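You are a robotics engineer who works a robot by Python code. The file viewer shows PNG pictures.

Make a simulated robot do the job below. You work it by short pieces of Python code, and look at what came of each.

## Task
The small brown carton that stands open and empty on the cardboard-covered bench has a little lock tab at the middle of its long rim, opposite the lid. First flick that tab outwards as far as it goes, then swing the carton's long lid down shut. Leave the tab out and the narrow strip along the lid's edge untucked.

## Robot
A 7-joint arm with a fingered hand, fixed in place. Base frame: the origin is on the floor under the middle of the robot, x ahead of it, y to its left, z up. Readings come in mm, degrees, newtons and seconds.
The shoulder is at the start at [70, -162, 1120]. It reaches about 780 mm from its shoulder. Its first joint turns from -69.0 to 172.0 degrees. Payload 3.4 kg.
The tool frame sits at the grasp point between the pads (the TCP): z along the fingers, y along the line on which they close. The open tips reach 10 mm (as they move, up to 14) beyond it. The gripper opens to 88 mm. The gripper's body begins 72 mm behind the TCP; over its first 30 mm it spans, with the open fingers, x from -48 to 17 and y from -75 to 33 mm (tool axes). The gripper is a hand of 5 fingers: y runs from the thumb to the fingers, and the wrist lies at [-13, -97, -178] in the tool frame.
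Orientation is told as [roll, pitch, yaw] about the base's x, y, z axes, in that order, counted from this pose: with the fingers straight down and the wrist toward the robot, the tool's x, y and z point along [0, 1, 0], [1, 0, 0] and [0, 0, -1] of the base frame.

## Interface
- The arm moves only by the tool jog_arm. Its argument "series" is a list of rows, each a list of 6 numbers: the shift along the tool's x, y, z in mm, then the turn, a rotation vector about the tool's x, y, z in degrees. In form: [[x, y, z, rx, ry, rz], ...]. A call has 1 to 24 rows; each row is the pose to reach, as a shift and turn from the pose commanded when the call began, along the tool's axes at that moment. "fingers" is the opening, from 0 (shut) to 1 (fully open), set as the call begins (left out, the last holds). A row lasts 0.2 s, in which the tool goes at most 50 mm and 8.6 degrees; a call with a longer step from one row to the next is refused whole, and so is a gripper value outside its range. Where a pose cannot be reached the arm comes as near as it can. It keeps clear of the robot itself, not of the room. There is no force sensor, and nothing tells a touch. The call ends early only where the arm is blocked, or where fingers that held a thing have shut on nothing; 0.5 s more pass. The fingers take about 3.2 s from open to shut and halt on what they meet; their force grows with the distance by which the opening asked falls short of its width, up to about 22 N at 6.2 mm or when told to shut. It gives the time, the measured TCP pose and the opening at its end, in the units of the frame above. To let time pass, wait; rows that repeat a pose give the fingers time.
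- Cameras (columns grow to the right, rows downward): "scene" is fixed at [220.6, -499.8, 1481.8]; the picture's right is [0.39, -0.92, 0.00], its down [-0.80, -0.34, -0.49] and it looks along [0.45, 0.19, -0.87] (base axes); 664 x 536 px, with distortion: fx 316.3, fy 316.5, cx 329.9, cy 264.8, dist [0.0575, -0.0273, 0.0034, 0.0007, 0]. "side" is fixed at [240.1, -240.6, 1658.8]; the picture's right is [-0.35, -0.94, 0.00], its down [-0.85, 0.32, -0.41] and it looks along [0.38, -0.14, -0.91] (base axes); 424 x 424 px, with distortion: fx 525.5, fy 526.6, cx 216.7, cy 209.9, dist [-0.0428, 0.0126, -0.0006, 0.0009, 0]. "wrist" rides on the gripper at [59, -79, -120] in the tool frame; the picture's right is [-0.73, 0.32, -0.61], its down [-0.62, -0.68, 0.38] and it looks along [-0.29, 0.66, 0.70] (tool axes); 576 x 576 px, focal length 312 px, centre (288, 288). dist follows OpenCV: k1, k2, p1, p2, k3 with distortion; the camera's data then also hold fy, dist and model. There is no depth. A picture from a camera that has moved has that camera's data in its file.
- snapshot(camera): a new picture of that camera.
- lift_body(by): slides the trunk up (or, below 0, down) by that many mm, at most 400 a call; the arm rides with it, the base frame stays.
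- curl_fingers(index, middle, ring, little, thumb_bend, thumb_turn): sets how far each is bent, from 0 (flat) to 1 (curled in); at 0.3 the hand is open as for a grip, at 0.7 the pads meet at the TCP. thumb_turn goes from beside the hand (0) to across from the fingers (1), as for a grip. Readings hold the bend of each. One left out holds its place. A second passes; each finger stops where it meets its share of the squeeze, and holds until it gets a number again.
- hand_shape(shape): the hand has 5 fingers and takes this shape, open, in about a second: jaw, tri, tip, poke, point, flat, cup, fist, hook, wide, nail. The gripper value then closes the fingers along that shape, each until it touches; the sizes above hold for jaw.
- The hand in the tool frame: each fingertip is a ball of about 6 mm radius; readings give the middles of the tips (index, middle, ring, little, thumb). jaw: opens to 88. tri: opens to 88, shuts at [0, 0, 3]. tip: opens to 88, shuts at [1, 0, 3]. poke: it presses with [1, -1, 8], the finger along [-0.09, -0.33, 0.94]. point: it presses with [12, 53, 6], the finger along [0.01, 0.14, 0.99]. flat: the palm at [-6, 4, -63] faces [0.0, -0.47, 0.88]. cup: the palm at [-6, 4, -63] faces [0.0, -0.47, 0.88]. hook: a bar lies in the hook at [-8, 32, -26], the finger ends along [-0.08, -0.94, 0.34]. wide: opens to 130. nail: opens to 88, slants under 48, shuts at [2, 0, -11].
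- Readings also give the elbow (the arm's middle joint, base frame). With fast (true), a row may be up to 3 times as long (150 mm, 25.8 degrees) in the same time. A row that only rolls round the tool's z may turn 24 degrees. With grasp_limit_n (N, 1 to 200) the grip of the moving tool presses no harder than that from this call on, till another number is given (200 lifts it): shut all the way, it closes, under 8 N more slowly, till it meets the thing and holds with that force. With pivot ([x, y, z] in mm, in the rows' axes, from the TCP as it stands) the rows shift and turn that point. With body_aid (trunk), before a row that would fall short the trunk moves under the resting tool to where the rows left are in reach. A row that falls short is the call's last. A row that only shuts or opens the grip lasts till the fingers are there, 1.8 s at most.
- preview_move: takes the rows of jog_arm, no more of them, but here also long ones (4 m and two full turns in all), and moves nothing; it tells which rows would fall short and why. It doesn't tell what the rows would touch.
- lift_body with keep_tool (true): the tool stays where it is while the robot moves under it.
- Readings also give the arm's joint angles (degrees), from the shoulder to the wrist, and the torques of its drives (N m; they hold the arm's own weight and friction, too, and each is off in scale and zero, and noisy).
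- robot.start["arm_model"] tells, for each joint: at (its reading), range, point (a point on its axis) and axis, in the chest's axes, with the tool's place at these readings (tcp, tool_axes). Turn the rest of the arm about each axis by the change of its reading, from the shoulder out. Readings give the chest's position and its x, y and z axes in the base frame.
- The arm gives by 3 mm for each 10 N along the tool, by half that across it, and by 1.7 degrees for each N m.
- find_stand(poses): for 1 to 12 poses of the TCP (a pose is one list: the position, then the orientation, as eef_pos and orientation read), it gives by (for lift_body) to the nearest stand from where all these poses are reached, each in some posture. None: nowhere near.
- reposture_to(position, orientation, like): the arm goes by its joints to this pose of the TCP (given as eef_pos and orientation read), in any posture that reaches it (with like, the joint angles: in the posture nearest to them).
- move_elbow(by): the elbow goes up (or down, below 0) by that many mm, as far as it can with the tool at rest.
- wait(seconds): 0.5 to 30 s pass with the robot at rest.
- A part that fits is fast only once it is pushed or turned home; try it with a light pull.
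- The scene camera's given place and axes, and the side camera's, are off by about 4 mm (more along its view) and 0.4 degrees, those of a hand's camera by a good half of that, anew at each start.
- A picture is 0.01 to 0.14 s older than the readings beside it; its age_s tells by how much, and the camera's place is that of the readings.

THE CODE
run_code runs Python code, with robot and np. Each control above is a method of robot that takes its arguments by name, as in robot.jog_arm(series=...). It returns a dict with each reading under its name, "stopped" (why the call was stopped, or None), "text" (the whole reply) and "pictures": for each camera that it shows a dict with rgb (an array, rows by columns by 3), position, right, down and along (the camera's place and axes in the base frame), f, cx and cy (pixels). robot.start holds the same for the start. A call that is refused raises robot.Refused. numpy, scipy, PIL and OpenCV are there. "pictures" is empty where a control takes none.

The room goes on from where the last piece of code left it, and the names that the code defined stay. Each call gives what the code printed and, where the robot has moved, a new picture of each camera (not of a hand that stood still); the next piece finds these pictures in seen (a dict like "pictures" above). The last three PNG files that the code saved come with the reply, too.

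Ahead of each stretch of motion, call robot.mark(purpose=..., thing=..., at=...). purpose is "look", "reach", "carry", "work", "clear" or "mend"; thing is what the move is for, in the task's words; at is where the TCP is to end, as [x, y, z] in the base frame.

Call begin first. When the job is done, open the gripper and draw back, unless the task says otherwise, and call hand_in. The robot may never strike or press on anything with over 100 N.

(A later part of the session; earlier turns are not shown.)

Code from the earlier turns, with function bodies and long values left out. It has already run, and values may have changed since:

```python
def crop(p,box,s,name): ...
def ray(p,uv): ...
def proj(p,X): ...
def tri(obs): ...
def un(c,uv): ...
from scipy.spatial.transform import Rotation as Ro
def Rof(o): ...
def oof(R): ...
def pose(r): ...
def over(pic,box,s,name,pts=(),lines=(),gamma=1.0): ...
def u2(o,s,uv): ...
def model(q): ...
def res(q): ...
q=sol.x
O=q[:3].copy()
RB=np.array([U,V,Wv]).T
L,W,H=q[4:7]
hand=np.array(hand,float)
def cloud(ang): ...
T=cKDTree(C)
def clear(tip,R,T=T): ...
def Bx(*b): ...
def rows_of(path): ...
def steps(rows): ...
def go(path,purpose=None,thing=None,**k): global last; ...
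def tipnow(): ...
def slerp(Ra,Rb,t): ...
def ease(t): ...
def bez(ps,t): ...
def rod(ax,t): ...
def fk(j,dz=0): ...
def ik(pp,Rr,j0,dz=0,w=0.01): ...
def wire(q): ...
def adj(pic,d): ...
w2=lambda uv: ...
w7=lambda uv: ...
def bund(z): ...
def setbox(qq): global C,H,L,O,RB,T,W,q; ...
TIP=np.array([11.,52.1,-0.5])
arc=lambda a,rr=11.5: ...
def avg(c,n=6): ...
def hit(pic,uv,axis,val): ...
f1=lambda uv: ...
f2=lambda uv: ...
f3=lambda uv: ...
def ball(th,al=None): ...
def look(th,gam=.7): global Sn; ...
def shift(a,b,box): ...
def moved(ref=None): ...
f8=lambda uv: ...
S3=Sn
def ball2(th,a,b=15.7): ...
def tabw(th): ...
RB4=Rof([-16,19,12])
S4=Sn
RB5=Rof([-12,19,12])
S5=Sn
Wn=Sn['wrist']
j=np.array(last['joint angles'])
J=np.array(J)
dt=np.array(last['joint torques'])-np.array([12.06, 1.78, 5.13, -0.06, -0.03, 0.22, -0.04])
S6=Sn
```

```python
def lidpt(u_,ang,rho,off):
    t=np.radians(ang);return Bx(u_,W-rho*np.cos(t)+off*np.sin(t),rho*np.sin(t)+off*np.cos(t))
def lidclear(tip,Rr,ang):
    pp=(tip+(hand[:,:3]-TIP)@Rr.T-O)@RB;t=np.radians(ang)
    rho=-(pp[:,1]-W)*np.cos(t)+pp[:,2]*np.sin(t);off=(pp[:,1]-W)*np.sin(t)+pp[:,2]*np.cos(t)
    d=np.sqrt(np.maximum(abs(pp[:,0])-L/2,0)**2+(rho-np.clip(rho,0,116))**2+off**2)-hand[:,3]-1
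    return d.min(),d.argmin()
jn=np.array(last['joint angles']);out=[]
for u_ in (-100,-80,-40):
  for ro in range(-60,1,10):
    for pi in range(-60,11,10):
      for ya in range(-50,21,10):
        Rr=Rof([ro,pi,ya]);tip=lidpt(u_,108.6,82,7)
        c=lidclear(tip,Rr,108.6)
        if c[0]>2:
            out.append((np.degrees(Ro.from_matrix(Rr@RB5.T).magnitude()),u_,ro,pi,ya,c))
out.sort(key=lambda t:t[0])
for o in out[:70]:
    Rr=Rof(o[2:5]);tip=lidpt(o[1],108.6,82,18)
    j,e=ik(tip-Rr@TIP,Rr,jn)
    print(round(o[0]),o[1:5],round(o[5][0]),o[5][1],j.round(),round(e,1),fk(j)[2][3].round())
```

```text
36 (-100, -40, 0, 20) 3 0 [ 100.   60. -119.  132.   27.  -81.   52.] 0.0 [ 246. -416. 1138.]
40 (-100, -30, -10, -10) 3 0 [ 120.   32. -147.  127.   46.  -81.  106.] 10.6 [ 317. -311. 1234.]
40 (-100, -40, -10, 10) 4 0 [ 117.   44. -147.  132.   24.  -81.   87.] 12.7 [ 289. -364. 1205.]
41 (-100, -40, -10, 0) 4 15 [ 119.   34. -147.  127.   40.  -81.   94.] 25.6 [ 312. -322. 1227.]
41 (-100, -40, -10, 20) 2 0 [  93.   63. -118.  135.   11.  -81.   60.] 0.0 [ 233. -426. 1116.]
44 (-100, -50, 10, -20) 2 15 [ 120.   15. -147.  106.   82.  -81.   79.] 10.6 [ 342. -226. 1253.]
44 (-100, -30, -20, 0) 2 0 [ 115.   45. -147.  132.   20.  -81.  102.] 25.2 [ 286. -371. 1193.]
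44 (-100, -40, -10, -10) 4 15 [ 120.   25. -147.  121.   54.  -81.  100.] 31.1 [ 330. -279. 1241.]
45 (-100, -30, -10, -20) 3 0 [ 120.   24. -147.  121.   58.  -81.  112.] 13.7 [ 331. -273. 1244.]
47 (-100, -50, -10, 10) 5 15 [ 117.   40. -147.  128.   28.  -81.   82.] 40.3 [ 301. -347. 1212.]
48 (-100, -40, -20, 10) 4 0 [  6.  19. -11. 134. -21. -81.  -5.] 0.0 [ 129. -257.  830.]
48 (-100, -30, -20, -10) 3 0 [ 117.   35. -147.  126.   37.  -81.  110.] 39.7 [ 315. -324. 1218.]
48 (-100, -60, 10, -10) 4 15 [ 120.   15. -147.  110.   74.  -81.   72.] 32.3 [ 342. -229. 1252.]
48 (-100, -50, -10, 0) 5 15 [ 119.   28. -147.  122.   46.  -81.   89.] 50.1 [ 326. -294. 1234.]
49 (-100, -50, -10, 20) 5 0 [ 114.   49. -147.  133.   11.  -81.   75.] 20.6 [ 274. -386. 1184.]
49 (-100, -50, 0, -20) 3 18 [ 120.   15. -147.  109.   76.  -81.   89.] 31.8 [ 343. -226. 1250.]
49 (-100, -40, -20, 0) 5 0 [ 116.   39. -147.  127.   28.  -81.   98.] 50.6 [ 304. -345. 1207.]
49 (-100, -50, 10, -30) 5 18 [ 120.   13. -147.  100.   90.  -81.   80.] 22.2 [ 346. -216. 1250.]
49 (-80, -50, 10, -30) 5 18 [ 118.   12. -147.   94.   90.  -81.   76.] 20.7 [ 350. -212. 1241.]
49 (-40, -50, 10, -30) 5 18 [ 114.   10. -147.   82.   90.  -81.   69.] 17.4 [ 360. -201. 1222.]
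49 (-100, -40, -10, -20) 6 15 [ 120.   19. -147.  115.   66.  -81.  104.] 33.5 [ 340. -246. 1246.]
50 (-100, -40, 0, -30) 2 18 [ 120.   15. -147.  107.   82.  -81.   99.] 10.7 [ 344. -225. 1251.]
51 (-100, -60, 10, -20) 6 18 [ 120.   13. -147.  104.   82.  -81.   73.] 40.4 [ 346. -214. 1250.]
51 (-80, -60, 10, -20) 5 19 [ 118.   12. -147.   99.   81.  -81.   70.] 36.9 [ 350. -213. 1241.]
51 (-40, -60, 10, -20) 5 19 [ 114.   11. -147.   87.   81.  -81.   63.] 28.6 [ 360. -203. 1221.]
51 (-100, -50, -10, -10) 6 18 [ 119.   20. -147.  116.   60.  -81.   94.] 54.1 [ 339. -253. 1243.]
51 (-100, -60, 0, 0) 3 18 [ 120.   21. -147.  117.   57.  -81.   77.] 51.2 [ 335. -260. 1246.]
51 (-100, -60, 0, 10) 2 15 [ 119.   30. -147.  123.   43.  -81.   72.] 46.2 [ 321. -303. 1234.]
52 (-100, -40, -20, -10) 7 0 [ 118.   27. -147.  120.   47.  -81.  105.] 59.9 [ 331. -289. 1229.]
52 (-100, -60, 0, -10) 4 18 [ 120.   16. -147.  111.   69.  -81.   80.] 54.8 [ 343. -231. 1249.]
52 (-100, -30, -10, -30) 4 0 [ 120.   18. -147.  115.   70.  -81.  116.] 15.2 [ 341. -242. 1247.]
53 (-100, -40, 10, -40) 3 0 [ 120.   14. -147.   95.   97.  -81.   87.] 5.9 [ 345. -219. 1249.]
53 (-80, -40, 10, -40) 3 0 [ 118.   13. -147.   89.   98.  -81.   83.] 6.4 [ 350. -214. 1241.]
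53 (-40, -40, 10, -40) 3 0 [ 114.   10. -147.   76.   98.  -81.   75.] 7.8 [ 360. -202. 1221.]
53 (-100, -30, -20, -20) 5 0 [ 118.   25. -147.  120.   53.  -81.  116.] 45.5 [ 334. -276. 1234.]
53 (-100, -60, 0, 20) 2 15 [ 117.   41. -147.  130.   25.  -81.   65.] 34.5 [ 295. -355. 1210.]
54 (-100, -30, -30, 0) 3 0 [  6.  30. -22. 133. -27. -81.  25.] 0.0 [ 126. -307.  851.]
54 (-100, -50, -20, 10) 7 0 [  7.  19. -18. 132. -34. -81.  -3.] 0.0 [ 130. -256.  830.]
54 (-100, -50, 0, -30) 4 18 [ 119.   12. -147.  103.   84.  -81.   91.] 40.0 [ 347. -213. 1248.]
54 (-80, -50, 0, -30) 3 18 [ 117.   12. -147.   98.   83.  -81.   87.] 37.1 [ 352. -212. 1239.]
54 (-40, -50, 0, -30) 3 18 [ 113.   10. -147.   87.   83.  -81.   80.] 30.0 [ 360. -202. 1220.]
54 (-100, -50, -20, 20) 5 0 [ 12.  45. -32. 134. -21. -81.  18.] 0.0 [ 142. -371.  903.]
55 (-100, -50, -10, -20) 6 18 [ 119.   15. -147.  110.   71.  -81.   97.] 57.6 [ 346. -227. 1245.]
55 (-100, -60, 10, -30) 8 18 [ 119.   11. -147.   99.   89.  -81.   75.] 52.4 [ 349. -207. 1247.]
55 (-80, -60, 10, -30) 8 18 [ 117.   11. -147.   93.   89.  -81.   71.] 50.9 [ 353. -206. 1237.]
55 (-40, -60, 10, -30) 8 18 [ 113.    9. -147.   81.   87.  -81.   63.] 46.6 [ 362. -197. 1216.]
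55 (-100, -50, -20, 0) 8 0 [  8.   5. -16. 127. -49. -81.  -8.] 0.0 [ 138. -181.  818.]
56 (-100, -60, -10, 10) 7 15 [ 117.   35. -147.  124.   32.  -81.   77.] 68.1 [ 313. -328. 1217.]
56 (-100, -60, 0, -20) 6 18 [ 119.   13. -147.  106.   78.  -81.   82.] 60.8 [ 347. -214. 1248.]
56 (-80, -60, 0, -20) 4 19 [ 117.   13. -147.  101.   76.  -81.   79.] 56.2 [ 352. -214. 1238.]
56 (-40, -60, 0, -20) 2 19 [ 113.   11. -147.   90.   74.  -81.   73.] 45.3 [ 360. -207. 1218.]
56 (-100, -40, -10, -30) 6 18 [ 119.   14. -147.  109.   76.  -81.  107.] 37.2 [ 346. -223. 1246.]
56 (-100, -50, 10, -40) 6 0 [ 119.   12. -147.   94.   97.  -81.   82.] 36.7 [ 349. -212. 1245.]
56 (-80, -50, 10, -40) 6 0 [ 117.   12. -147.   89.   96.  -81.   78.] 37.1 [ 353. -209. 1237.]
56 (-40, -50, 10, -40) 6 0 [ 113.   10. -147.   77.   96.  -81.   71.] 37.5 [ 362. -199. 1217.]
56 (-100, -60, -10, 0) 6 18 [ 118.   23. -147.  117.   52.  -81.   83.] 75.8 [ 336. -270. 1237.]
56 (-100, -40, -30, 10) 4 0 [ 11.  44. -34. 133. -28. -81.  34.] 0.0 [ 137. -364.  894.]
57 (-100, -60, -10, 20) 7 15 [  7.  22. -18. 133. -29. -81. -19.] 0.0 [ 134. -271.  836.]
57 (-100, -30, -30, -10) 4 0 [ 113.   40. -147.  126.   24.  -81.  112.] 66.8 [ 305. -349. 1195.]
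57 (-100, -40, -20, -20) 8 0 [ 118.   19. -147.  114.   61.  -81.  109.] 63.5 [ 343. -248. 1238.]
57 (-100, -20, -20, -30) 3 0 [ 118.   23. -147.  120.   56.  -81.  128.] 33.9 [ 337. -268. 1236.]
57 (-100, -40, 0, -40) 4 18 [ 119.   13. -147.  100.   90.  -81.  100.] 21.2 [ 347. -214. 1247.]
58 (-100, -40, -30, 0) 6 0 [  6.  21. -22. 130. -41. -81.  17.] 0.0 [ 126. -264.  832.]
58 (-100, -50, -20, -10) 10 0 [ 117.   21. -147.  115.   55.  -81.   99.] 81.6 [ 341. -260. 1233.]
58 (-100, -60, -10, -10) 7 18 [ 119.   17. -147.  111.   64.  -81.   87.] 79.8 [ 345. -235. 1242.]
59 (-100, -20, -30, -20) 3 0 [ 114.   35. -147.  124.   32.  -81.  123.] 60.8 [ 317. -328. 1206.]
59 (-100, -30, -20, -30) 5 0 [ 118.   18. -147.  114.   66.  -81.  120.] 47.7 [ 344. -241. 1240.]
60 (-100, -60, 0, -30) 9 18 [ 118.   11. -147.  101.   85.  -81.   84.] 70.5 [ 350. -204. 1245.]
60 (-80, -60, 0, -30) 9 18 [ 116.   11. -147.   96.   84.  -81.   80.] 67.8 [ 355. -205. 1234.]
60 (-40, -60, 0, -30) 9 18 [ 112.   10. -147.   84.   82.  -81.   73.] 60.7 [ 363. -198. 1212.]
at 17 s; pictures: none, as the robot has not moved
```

```python
def lidclear2(tip,Rr,ang):
    pp=(tip+(hand[:,:3]-TIP)@Rr.T-O)@RB;t=np.radians(ang)
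    rho=-(pp[:,1]-W)*np.cos(t)+pp[:,2]*np.sin(t);off=(pp[:,1]-W)*np.sin(t)+pp[:,2]*np.cos(t)
    d=np.sqrt(np.maximum(abs(pp[:,0])-L/2,0)**2+(rho-np.clip(rho,0,116))**2+off**2)-hand[:,3]-1
    return round(d[:2].min()),round(d[2:5].min()),round(d[5:].min())
hand[0]=[10.5,48,-20,7];hand[1]=[10,44,-30,7];hand[2]=[10,39,-41,8];hand[5]=[15.2,26,-22,7]
for u_ in (-110,-104):
  for ro in (-20,-28,-35):
    for pi in (10,0,-10,-20,-30):
      for ya in (0,12,25):
        Rr=Rof([ro,pi,ya]);c=lidclear2(lidpt(u_,108.6,72,7),Rr,108.6)
        if c[2]<8: continue
        tip=lidpt(u_,108.6,72,18);j,e=ik(tip-Rr@TIP,Rr,np.array([100,60,-125,125,35,-60,50.]))
        print(u_,(ro,pi,ya),c,j.round(),round(e,1),fk(j)[2][3].round())
```

```text
-110 (-20, 0, 0) (-2, -2, 11) [ 103.   59. -119.  129.   42.  -79.   73.] 0.0 [ 247. -415. 1148.]
-110 (-20, 0, 12) (-4, -3, 10) [ 105.   66. -121.  129.   40.  -68.   59.] 0.0 [ 218. -433. 1145.]
-110 (-20, 0, 25) (-6, -2, 10) [ 107.   71. -123.  126.   44.  -54.   42.] 0.0 [ 191. -446. 1142.]
-110 (-20, -10, 0) (-1, 3, 14) [ 100.   61. -122.  134.   25.  -81.   83.] 0.0 [ 242. -419. 1134.]
-110 (-20, -10, 12) (-3, 3, 13) [  99.   69. -120.  133.   22.  -66.   69.] 0.0 [ 202. -442. 1125.]
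-110 (-20, -10, 25) (-5, 4, 12) [ 101.   76. -122.  129.   25.  -48.   53.] 0.0 [ 168. -456. 1124.]
-110 (-20, -20, 0) (-1, 8, 17) [ 111.   52. -147.  136.   10.  -81.  106.] 3.1 [ 267. -396. 1170.]
-110 (-20, -20, 12) (-3, 8, 15) [  91.   72. -121.  135.    3.  -66.   79.] 0.0 [ 191. -447. 1107.]
-110 (-20, -20, 25) (-5, 9, 14) [  93.   79. -121.  130.    3.  -44.   69.] 0.0 [ 153. -460. 1109.]
-110 (-20, -30, 0) (0, 13, 18) [ 18.  56. -43. 135. -15. -81.  59.] 0.0 [ 146. -408.  948.]
-110 (-20, -30, 12) (-2, 13, 17) [  84.   71. -122.  134.  -17.  -68.   91.] 0.0 [ 188. -447. 1091.]
-110 (-20, -30, 25) (-4, 14, 15) [  85.   79. -122.  128.  -23.  -44.   90.] 0.0 [ 149. -461. 1098.]
-110 (-28, 10, 25) (0, -1, 8) [ 110.   63. -124.  125.   50.  -66.   37.] 0.0 [ 228. -425. 1162.]
-110 (-28, 0, 0) (1, 3, 10) [ 113.   49. -133.  129.   42.  -81.   81.] 0.0 [ 277. -382. 1187.]
-110 (-28, 0, 12) (0, 2, 12) [ 104.   61. -122.  131.   36.  -76.   61.] 0.0 [ 238. -421. 1147.]
-110 (-28, 0, 25) (-2, 1, 11) [ 106.   68. -124.  130.   35.  -62.   46.] 0.0 [ 204. -440. 1143.]
-110 (-28, -10, 0) (2, 7, 15) [ 117.   43. -147.  133.   29.  -81.   99.] 1.9 [ 290. -362. 1205.]
-110 (-28, -10, 12) (0, 6, 14) [  98.   65. -121.  135.   18.  -77.   70.] 0.0 [ 225. -430. 1125.]
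-110 (-28, -10, 25) (-2, 6, 13) [  99.   73. -123.  133.   17.  -58.   56.] 0.0 [ 184. -450. 1123.]
-110 (-28, -20, 0) (2, 11, 18) [ 112.   49. -147.  133.   15.  -81.  102.] 24.1 [ 276. -385. 1180.]
-110 (-28, -20, 12) (0, 11, 16) [  90.   66. -122.  136.    1.  -78.   79.] 0.0 [ 216. -435. 1104.]
-110 (-28, -20, 25) (-3, 11, 15) [  92.   76. -123.  133.   -4.  -56.   70.] 0.0 [ 170. -455. 1107.]
-110 (-28, -30, 0) (3, 16, 20) [  5.  36. -25. 134. -25. -81.  33.] 0.0 [ 118. -335.  867.]
-110 (-28, -30, 12) (0, 15, 18) [  83.   66. -123.  135.  -17.  -81.   88.] 0.0 [ 214. -434. 1085.]
-110 (-28, -30, 25) (-2, 15, 16) [  85.   75. -124.  131.  -25.  -57.   86.] 0.0 [ 168. -455. 1094.]
-110 (-35, 0, 0) (4, 8, 9) [ 119.   38. -144.  129.   45.  -81.   88.] 0.0 [ 303. -339. 1221.]
-110 (-35, 0, 12) (3, 7, 10) [ 109.   55. -130.  132.   33.  -81.   67.] 0.0 [ 261. -401. 1166.]
-110 (-35, 0, 25) (1, 6, 12) [ 105.   65. -125.  132.   28.  -69.   49.] 0.0 [ 218. -433. 1142.]
-110 (-35, -10, 0) (4, 11, 14) [ 117.   39. -147.  130.   34.  -81.   96.] 19.0 [ 302. -345. 1213.]
-110 (-35, -10, 12) (2, 9, 15) [ 114.   50. -146.  135.   18.  -81.   86.] 0.0 [ 272. -388. 1184.]
-110 (-35, -10, 25) (0, 9, 14) [  98.   70. -124.  135.   10.  -67.   58.] 0.0 [ 200. -443. 1122.]
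-110 (-35, -20, 0) (4, 14, 19) [ 114.   45. -147.  131.   20.  -81.   99.] 42.4 [ 288. -371. 1189.]
-110 (-35, -20, 12) (2, 13, 17) [  5.  35. -16. 136. -10. -81.  12.] 0.0 [ 121. -334.  867.]
-110 (-35, -20, 25) (0, 13, 15) [  90.   72. -124.  135.   -8.  -66.   70.] 0.0 [ 189. -448. 1104.]
-110 (-35, -30, 0) (5, 18, 21) [  4.  27. -23. 132. -35. -81.  24.] 0.0 [ 114. -294.  843.]
-110 (-35, -30, 12) (3, 17, 18) [ 25.  61. -57. 134. -22. -81.  56.] 0.0 [ 157. -420.  972.]
-110 (-35, -30, 25) (0, 16, 16) [  83.   71. -125.  132.  -26.  -68.   83.] 0.0 [ 188. -447. 1090.]
-104 (-20, -10, 0) (-1, -1, 9) [  97.   61. -118.  133.   26.  -81.   81.] 0.0 [ 241. -420. 1127.]
-104 (-20, -20, 0) (-1, 3, 12) [ 111.   51. -147.  135.   10.  -81.  107.] 0.7 [ 271. -392. 1172.]
-104 (-20, -20, 12) (-4, 2, 9) [  91.   71. -120.  134.    3.  -65.   79.] 0.0 [ 194. -446. 1108.]
-104 (-20, -20, 25) (-5, 3, 8) [  93.   78. -121.  129.    3.  -43.   69.] 0.0 [ 157. -459. 1109.]
-104 (-20, -30, 0) (0, 8, 14) [ 21.  57. -47. 134. -14. -81.  61.] 0.0 [ 154. -411.  955.]
-104 (-20, -30, 12) (-3, 7, 11) [  84.   71. -121.  133.  -16.  -67.   91.] 0.0 [ 191. -446. 1091.]
-104 (-20, -30, 25) (-6, 8, 9) [  85.   79. -121.  127.  -23.  -43.   90.] 0.0 [ 153. -460. 1097.]
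-104 (-28, -10, 0) (2, 4, 9) [ 116.   43. -146.  132.   29.  -81.   99.] 0.0 [ 292. -361. 1203.]
-104 (-28, -10, 12) (0, 1, 9) [  98.   64. -121.  133.   19.  -76.   70.] 0.0 [ 227. -429. 1126.]
-104 (-28, -20, 0) (2, 7, 13) [ 112.   48. -147.  132.   16.  -81.  103.] 21.6 [ 281. -380. 1181.]
-104 (-28, -20, 12) (0, 5, 11) [  90.   66. -121.  135.    1.  -77.   78.] 0.0 [ 219. -433. 1105.]
-104 (-28, -20, 25) (-3, 5, 9) [  92.   75. -122.  132.   -3.  -55.   70.] 0.0 [ 174. -454. 1108.]
-104 (-28, -30, 0) (2, 11, 15) [  7.  37. -26. 133. -25. -81.  34.] 0.0 [ 124. -336.  869.]
-104 (-28, -30, 12) (0, 9, 12) [  83.   65. -123.  133.  -16.  -80.   88.] 0.0 [ 216. -433. 1086.]
-104 (-28, -30, 25) (-3, 9, 10) [  84.   75. -123.  130.  -24.  -56.   86.] 0.0 [ 171. -454. 1094.]
-104 (-35, -10, 0) (4, 9, 8) [ 117.   39. -147.  129.   34.  -81.   96.] 16.1 [ 304. -342. 1213.]
-104 (-35, -10, 12) (2, 6, 10) [ 111.   52. -142.  134.   18.  -81.   82.] 0.0 [ 269. -394. 1173.]
-104 (-35, -10, 25) (0, 4, 8) [  98.   69. -124.  133.   11.  -66.   58.] 0.0 [ 204. -442. 1122.]
-104 (-35, -20, 0) (4, 11, 13) [ 113.   44. -147.  130.   21.  -81.   99.] 39.8 [ 292. -366. 1190.]
-104 (-35, -20, 12) (2, 9, 12) [  7.  37. -18. 135. -10. -81.  14.] 0.0 [ 127. -340.  872.]
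-104 (-35, -20, 25) (-1, 7, 10) [  90.   71. -124.  133.   -7.  -66.   70.] 0.0 [ 192. -446. 1105.]
-104 (-35, -30, 0) (5, 14, 16) [  5.  28. -23. 131. -34. -81.  24.] 0.0 [ 120. -296.  844.]
-104 (-35, -30, 12) (2, 12, 14) [ 29.  61. -60. 133. -21. -81.  58.] 0.0 [ 164. -421.  977.]
-104 (-35, -30, 25) (-1, 11, 11) [  84.   71. -125.  131.  -25.  -68.   83.] 0.0 [ 191. -446. 1090.]
at 17 s; pictures: none, as the robot has not moved
```

```python
from scipy.interpolate import CubicSpline
RL=Rof([-28,-8,25]);RE=Rof([-16,2,22])
key=np.array([(1,-16.2,-25.8),(1,-14.5,-14),(0,-12,12),(-18,0,52),(-75,38,80),(-128,88,82),(-140,120,76),(-127,139,69),(-109,137,66)],float)
tk=np.array([0,1.5,3.2,5.2,8,11,13,15,17]);cs_=CubicSpline(tk,key,bc_type='natural')
p_r=[(Bx(*cs_(t)),slerp(RB5,RL,ease(np.clip((t-2.5)/10,0,1)))) for t in range(1,18)]
for tp,Rr in p_r: print((RB.T@(tp-O)).round(),[round(x) for x in clear(tp,Rr,T)],round(T.query(tp)[0]-6))
angs=[108.6,103,95,86,76,66,56,46,36,27,19,12,7,3,0.8,0]
p_c=[(lidpt(-108,a,np.interp(a,[0,108],[68,76]),6.8),slerp(RL,RE,1-a/108.6)) for a in angs]
print([lidclear2(tp,Rr,a) for (tp,Rr),a in zip(p_c,angs)])
print(steps(rows_of(p_r)))
print(robot.preview_move(series=rows_of(p_r+p_c[::3]))['text'])
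```

```text
[  1. -15. -19.] [4, 0] 18
[  1. -14.  -8.] [8, 0] 10
[  1. -13.   8.] [22, 0] 9
[-4. -9. 28.] [41, 0] 24
[-15.  -2.  48.] [61, 0] 42
[-32.   9.  64.] [77, 0] 59
[-53.  22.  74.] [87, 0] 71
[-75.  38.  80.] [74, 0] 72
[-96.  54.  83.] [59, 0] 59
[-114.   71.   83.] [43, 0] 43
[-128.   88.   82.] [31, 0] 28
[-137.  105.   79.] [24, 0] 17
[-140.  120.   76.] [22, 0] 13
[-136.  132.   72.] [20, 0] 13
[-127.  139.   69.] [18, 0] 15
[-118.  140.   67.] [14, 0] 15
[-109.  137.   66.] [10, 15] 13
[(-2, 3, 11), (-1, 4, 11), (2, 6, 11), (4, 10, 7), (7, 15, 4), (10, 20, 0), (12, 24, -2), (14, 29, 2), (16, 32, 9), (17, 35, 16), (18, 36, 20), (18, 37, 22), (18, 38, 22), (18, 38, 23), (18, 38, 23), (18, 37, 23)]
(np.float64(25.982680962518096), np.float64(5.14729453187872))
every row is in reach
fingertips at the last pose, as now bent (base frame): [[506.0, -340.0, 835.0], [457.0, -366.0, 888.0], [460.0, -377.0, 897.0], [463.0, -385.0, 902.0], [480.0, -340.0, 856.0]]
at 17 s; pictures: scene, wrist, side
```

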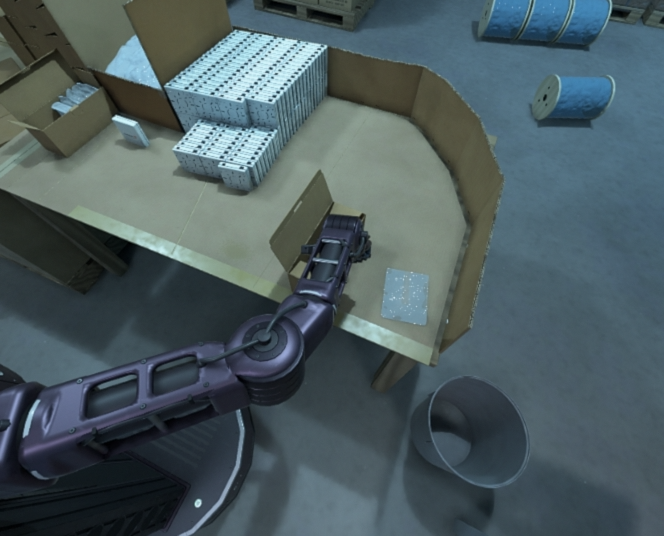

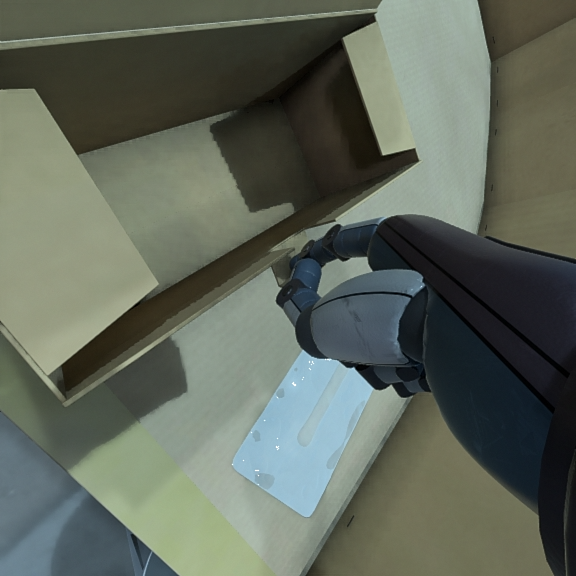

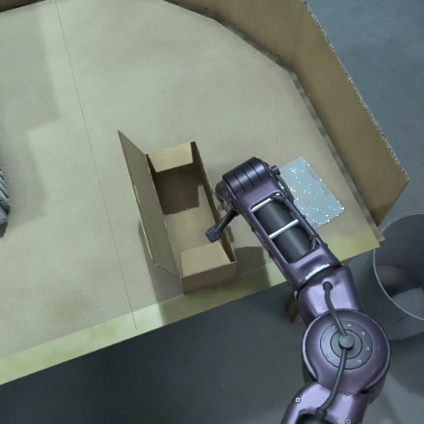

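```python
go(p_r,"reach","long lid")
def look2(th=100,ang=108.6):
    global Sn
    Sn={c:avg(c,4) for c in ('side','wrist','scene')}
    p,R=pose(last);t=[np.r_[p+R@np.array(last['fingertips'][0]),6]]
    qq=q.copy();qq[7]=np.radians(ang)
    over(Sn['wrist'],(0,0,576,576),2,'a.png',t,lines=wire(qq)[:2]+tabw(th),gamma=.7)
    over(Sn['scene'],(255,160,385,310),7,'b.png',t,lines=tabw(th),gamma=.7)
    over(Sn['side'],(100,115,260,305),6,'c.png',t,lines=tabw(th),gamma=.7)
look2()
RE=Rof([-24,-10,14])
p_c=[(lidpt(-108,a,np.interp(a,[0,108],[68,76]),6.8),slerp(RL,RE,1-a/108.6)) for a in angs]
print([lidclear2(tp,Rr,a) for (tp,Rr),a in zip(p_c,angs)])
```

```text
t: 20.8
eef_pos: [469.7, -260.0, 892.7]
orientation: [-27.8, -8.1, 25.1]
grip_width: 0.0
shape: point
bend: [0.29, 1.0, 1.0, 1.0, 0.98, 0.87]
fingertips: [[10.4, 48.8, 2.7], [-7.9, -5.6, -48.5], [-20.8, -7.6, -52.8], [-31.0, -8.0, -55.7], [15.2, 26.0, -22.0]]
joint angles: [85.7, 73.8, -104.4, 132.7, 22.9, -61.7, 47.9]
joint torques: [6.88, 0.47, 5.36, 1.38, -0.56, 0.07, 0.04]
elbow: [179.8, -452.2, 1103.8]
joints allow a turn about the tool's z of: [20.0, -160.0]
trunk travel left (down, up): [-606.0, 334.0]
chest position: [0.1, -3.3, 1119.8]
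chest axes: [[1.0, 0.0, -0.0004], [0.0, 1.0, 0.0022], [0.0004, -0.0022, 1.0]]
stopped None err [0.5 1.  0.6] [ 0.2 -0.   0.1] tip in box [-108.6  138.1   66.7]
[(-2, 3, 11), (0, 4, 11), (2, 7, 11), (5, 11, 9), (7, 16, 7), (10, 21, 4), (12, 26, 3), (14, 29, 7), (15, 32, 12), (16, 34, 18), (16, 35, 19), (16, 35, 19), (16, 34, 19), (16, 34, 19), (16, 34, 19), (16, 34, 19)]
at 21 s; pictures: scene, wrist, side, a.png, b.png, c.png
```

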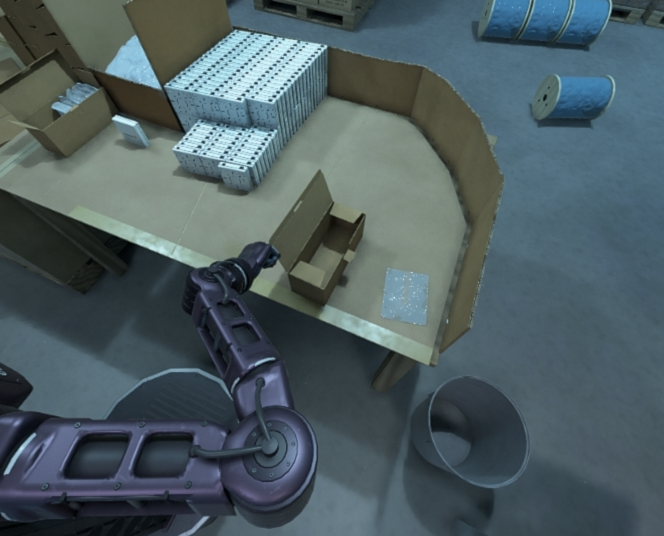

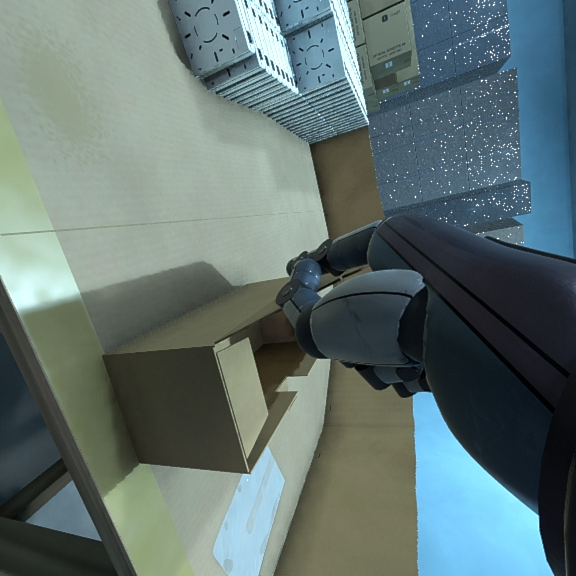

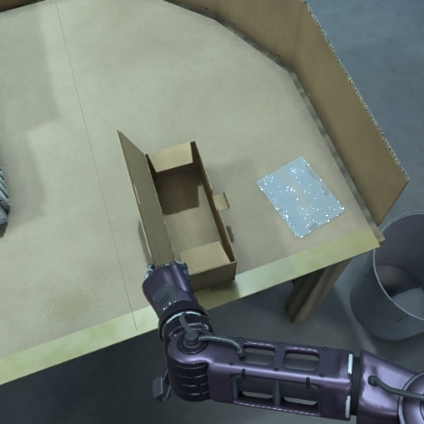

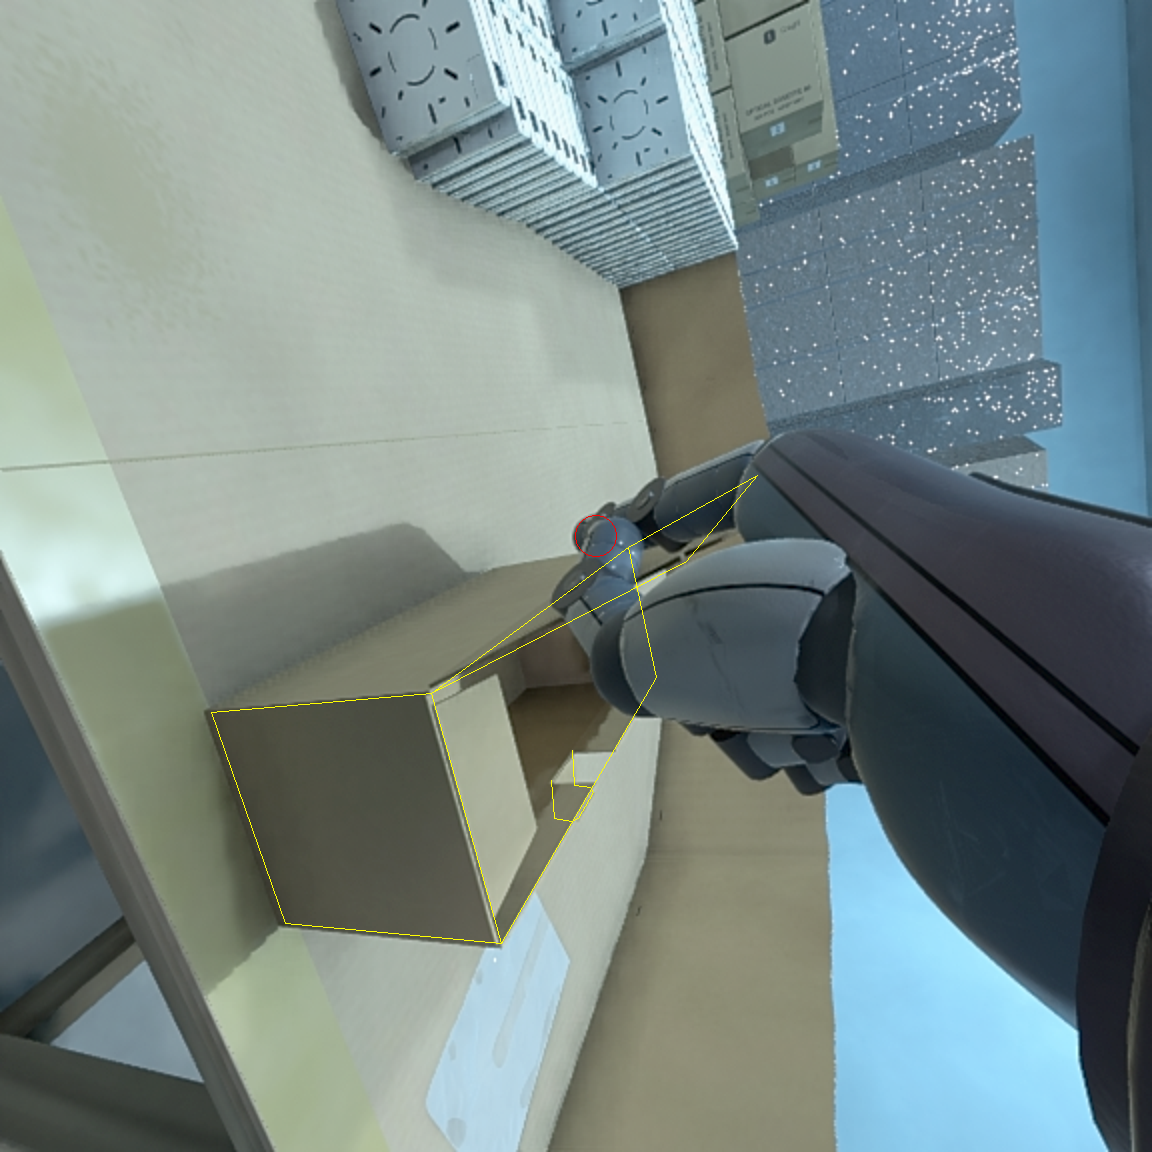

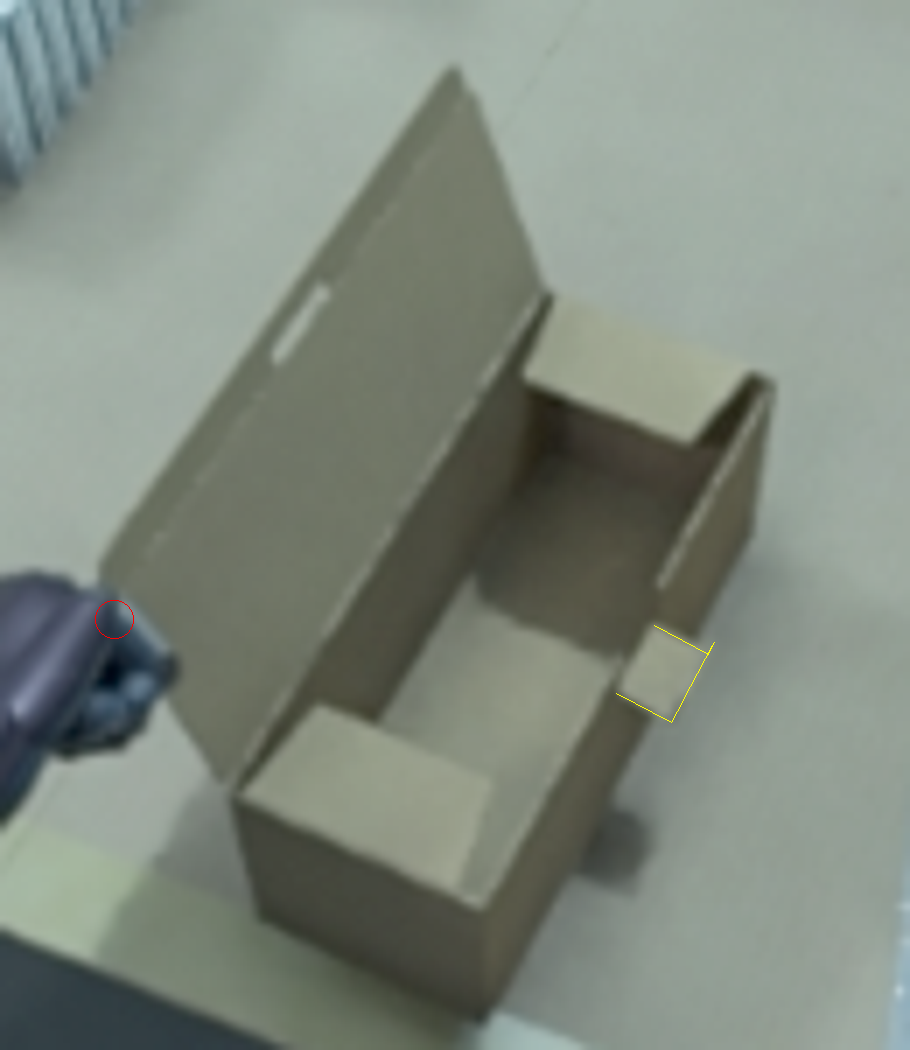

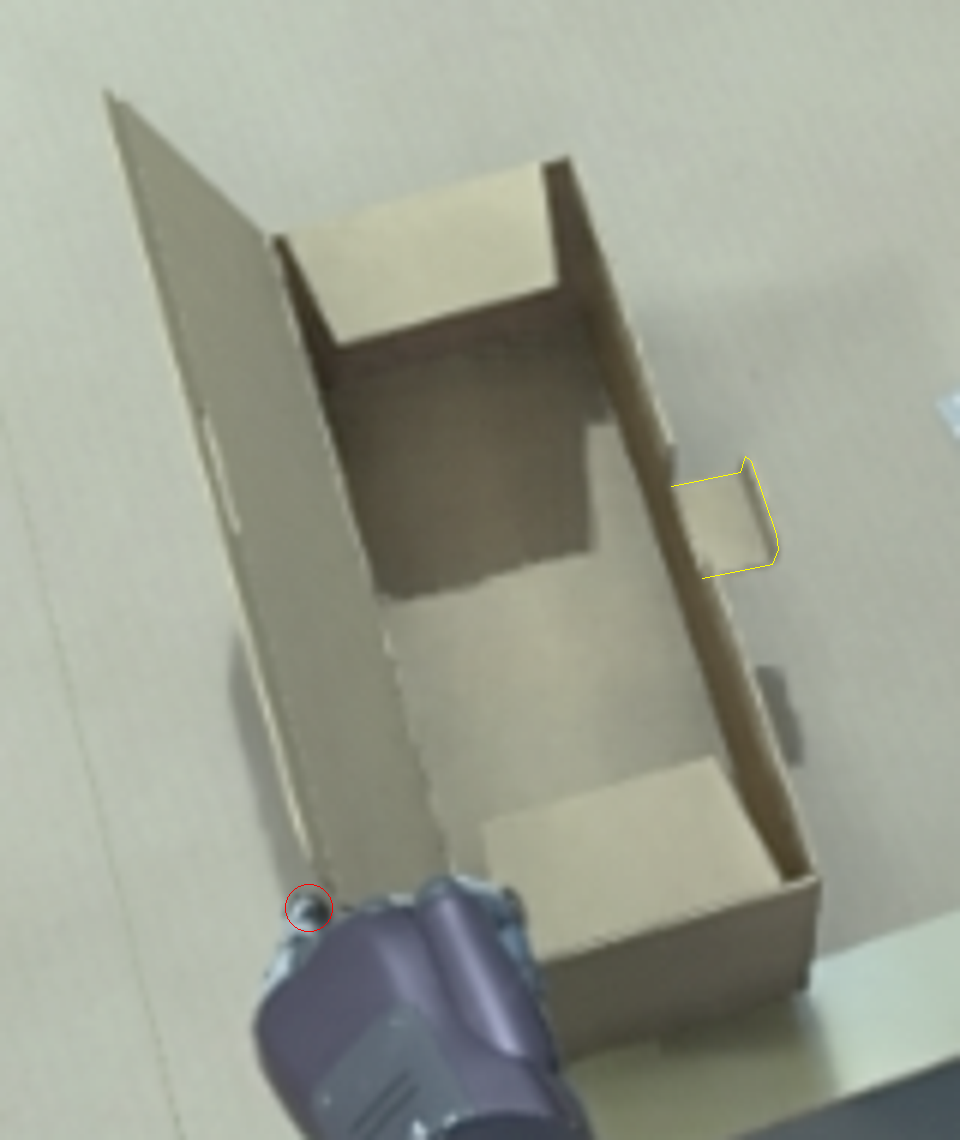

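```python
Stab=Sn
TIP=np.array([10.4,48.8,2.7]);hand[0]=[10,42,-16,7];hand[1]=[10,38,-26,7];hand[2]=[10,33,-36,8]
print((RB.T@(tipnow()-O)).round(1))
RE=Rof([-24,-10,12])
angs=[110,104,96,86,76,66,56,46,36,27,19,12,7,3,0.8,0]
p_c=[(lidpt(-108,a,np.interp(a,[0,110],[68,75]),7.0),slerp(RL,RE,(110-a)/80)) for a in angs]
print([lidclear2(tp,Rr,a) for (tp,Rr),a in zip(p_c,angs)],steps(rows_of(p_c)))
pv=robot.preview_move(series=rows_of(p_c));print(pv['text'])
if 'every row' in pv['text']:
    go(p_c,"work","long lid");look2(ang=0)
```

```text
[-110.6  133.8   63. ]
[(-3, 5, 9), (-2, 6, 10), (1, 8, 8), (4, 12, 6), (6, 17, 4), (9, 21, 2), (11, 25, 5), (13, 29, 9), (14, 31, 15), (15, 33, 21), (15, 33, 22), (15, 33, 21), (15, 33, 21), (15, 33, 21), (15, 32, 20), (15, 32, 20)] (np.float64(11.770490643979118), np.float64(1.6427537855626453))
every row is in reach
fingertips at the last pose, as now bent (base frame): [[507.0, -339.0, 836.0], [445.0, -349.0, 879.0], [443.0, -360.0, 888.0], [444.0, -368.0, 895.0], [479.0, -331.0, 852.0]]
t: 24.3
eef_pos: [461.1, -357.2, 833.4]
orientation: [-24.1, -10.0, 11.9]
grip_width: 0.0
shape: point
bend: [0.29, 1.0, 1.0, 1.0, 0.98, 0.87]
fingertips: [[12.1, 53.0, 0.1], [-7.9, -5.6, -48.5], [-20.8, -7.6, -52.8], [-31.0, -8.0, -55.7], [15.2, 26.0, -22.0]]
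joint angles: [76.0, 81.9, -105.5, 121.2, 12.4, -49.2, 59.5]
joint torques: [6.27, 2.81, 5.01, 2.09, -0.51, -0.07, 0.09]
elbow: [136.1, -464.8, 1095.3]
joints allow a turn about the tool's z of: [30.0, -170.0]
trunk travel left (down, up): [-606.0, 334.0]
chest position: [0.0, -3.5, 1119.8]
chest axes: [[1.0, 0.0, -0.0003], [0.0, 1.0, 0.0024], [0.0003, -0.0024, 1.0]]
stopped None err [ 0.2  1.1 -0.4] [-0.1 -0.  -0.1] tip in box [-107.8   28.     6.6]
at 24 s; pictures: scene, wrist, side, a.png, b.png, c.png
```

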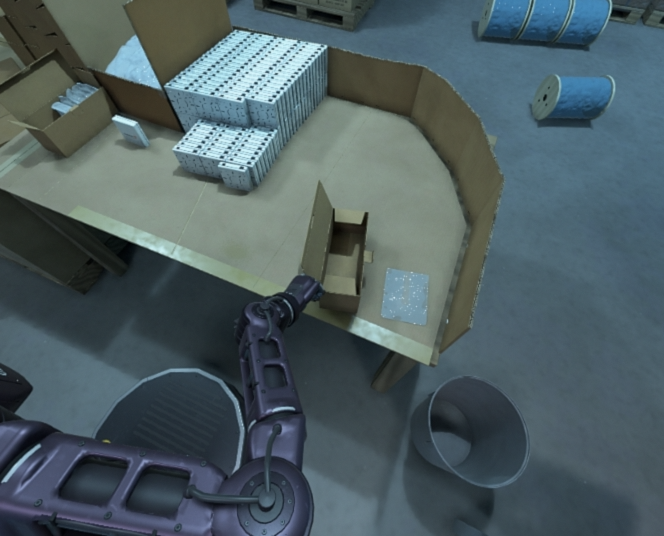

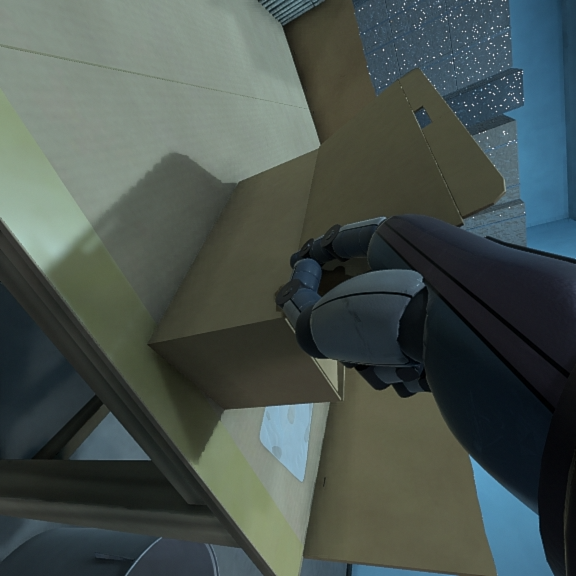

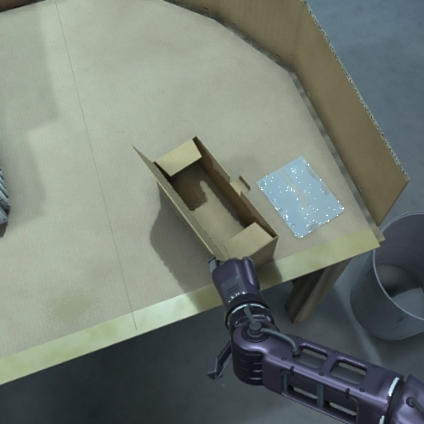

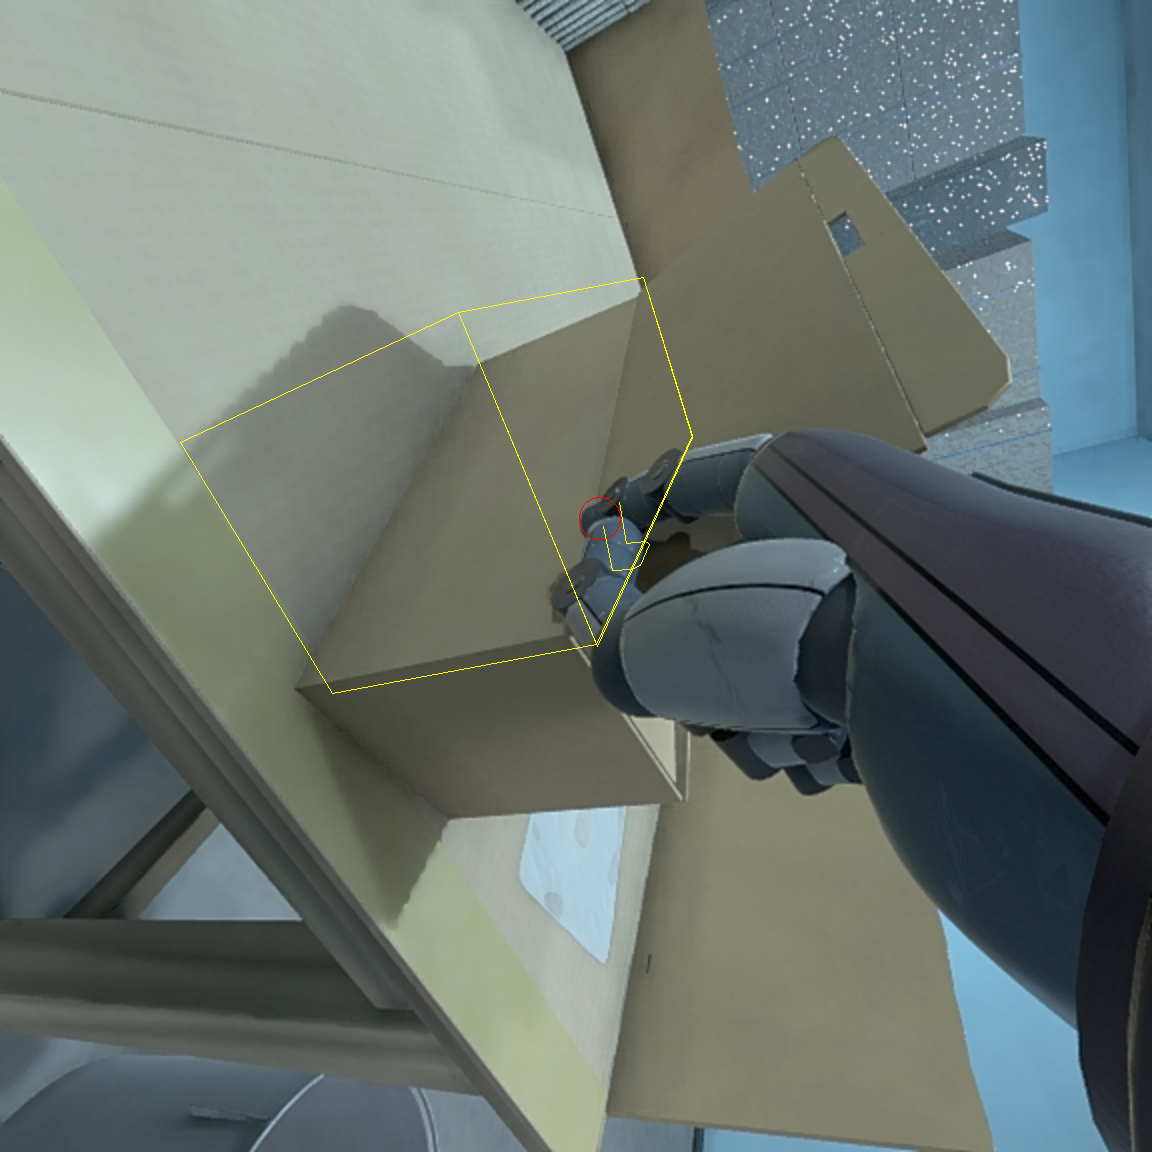

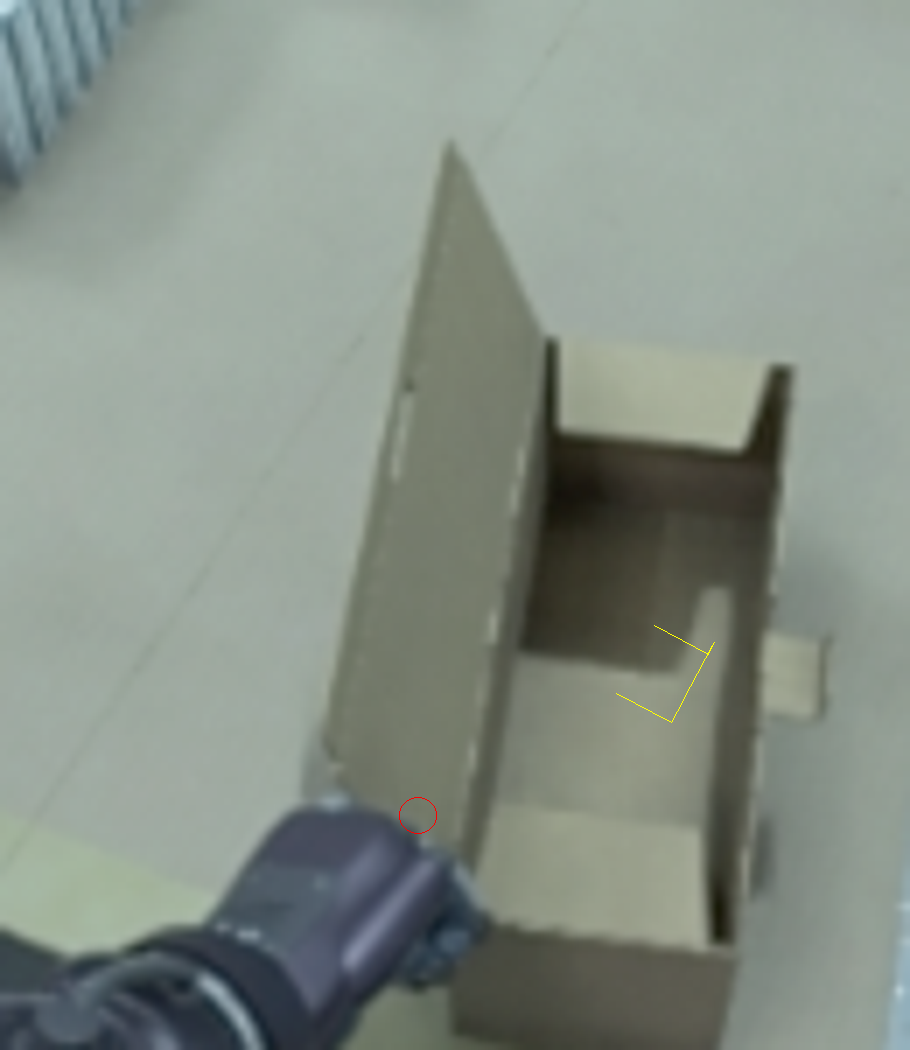

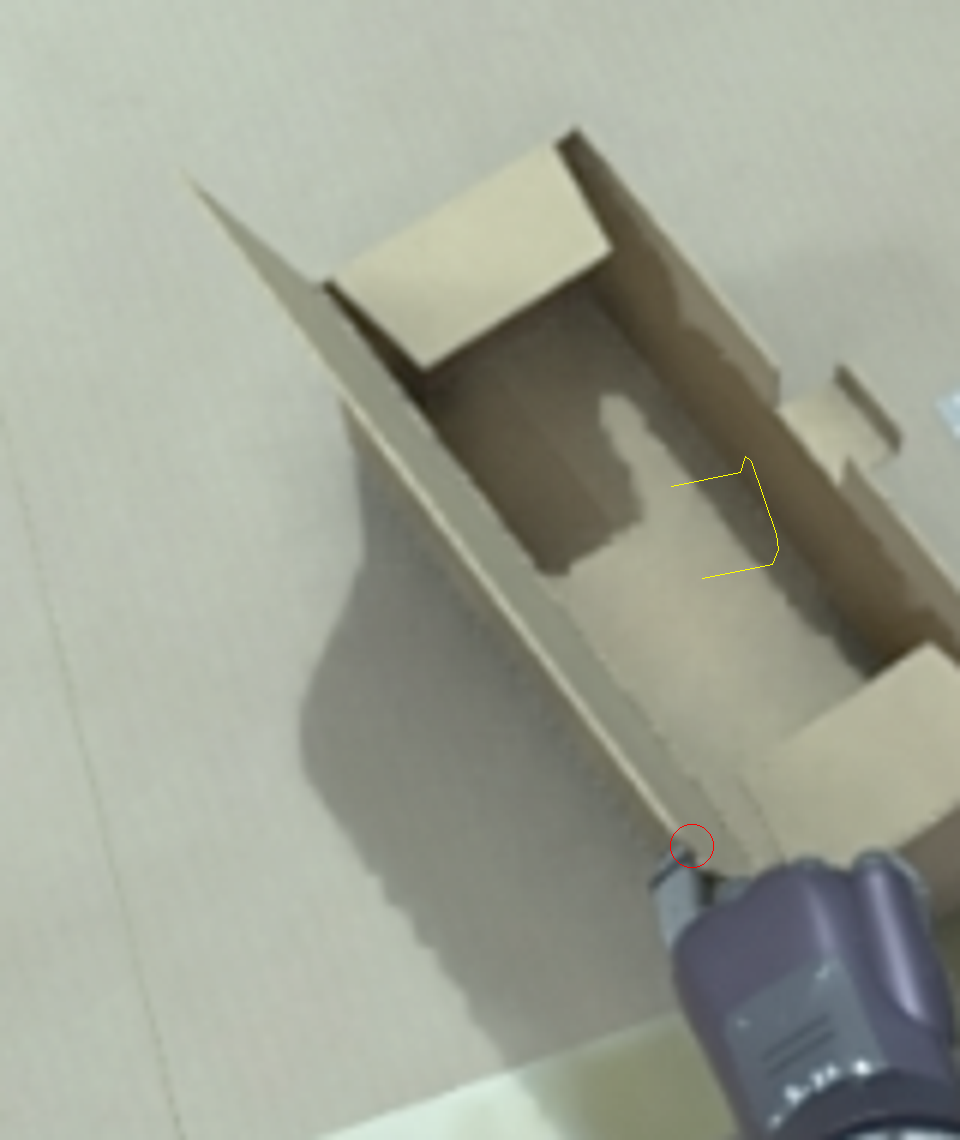

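```python
S7=Sn;r7=last
over(Sn['side'],(120,120,290,290),6,'a.png',gamma=.7)
over(Sn['scene'],(280,170,390,325),7,'b.png',gamma=.7)
over(Sn['wrist'],(360,50,530,240),6,'c.png',gamma=.7)
```

```text
at 24 s; pictures: a.png, b.png, c.png
```

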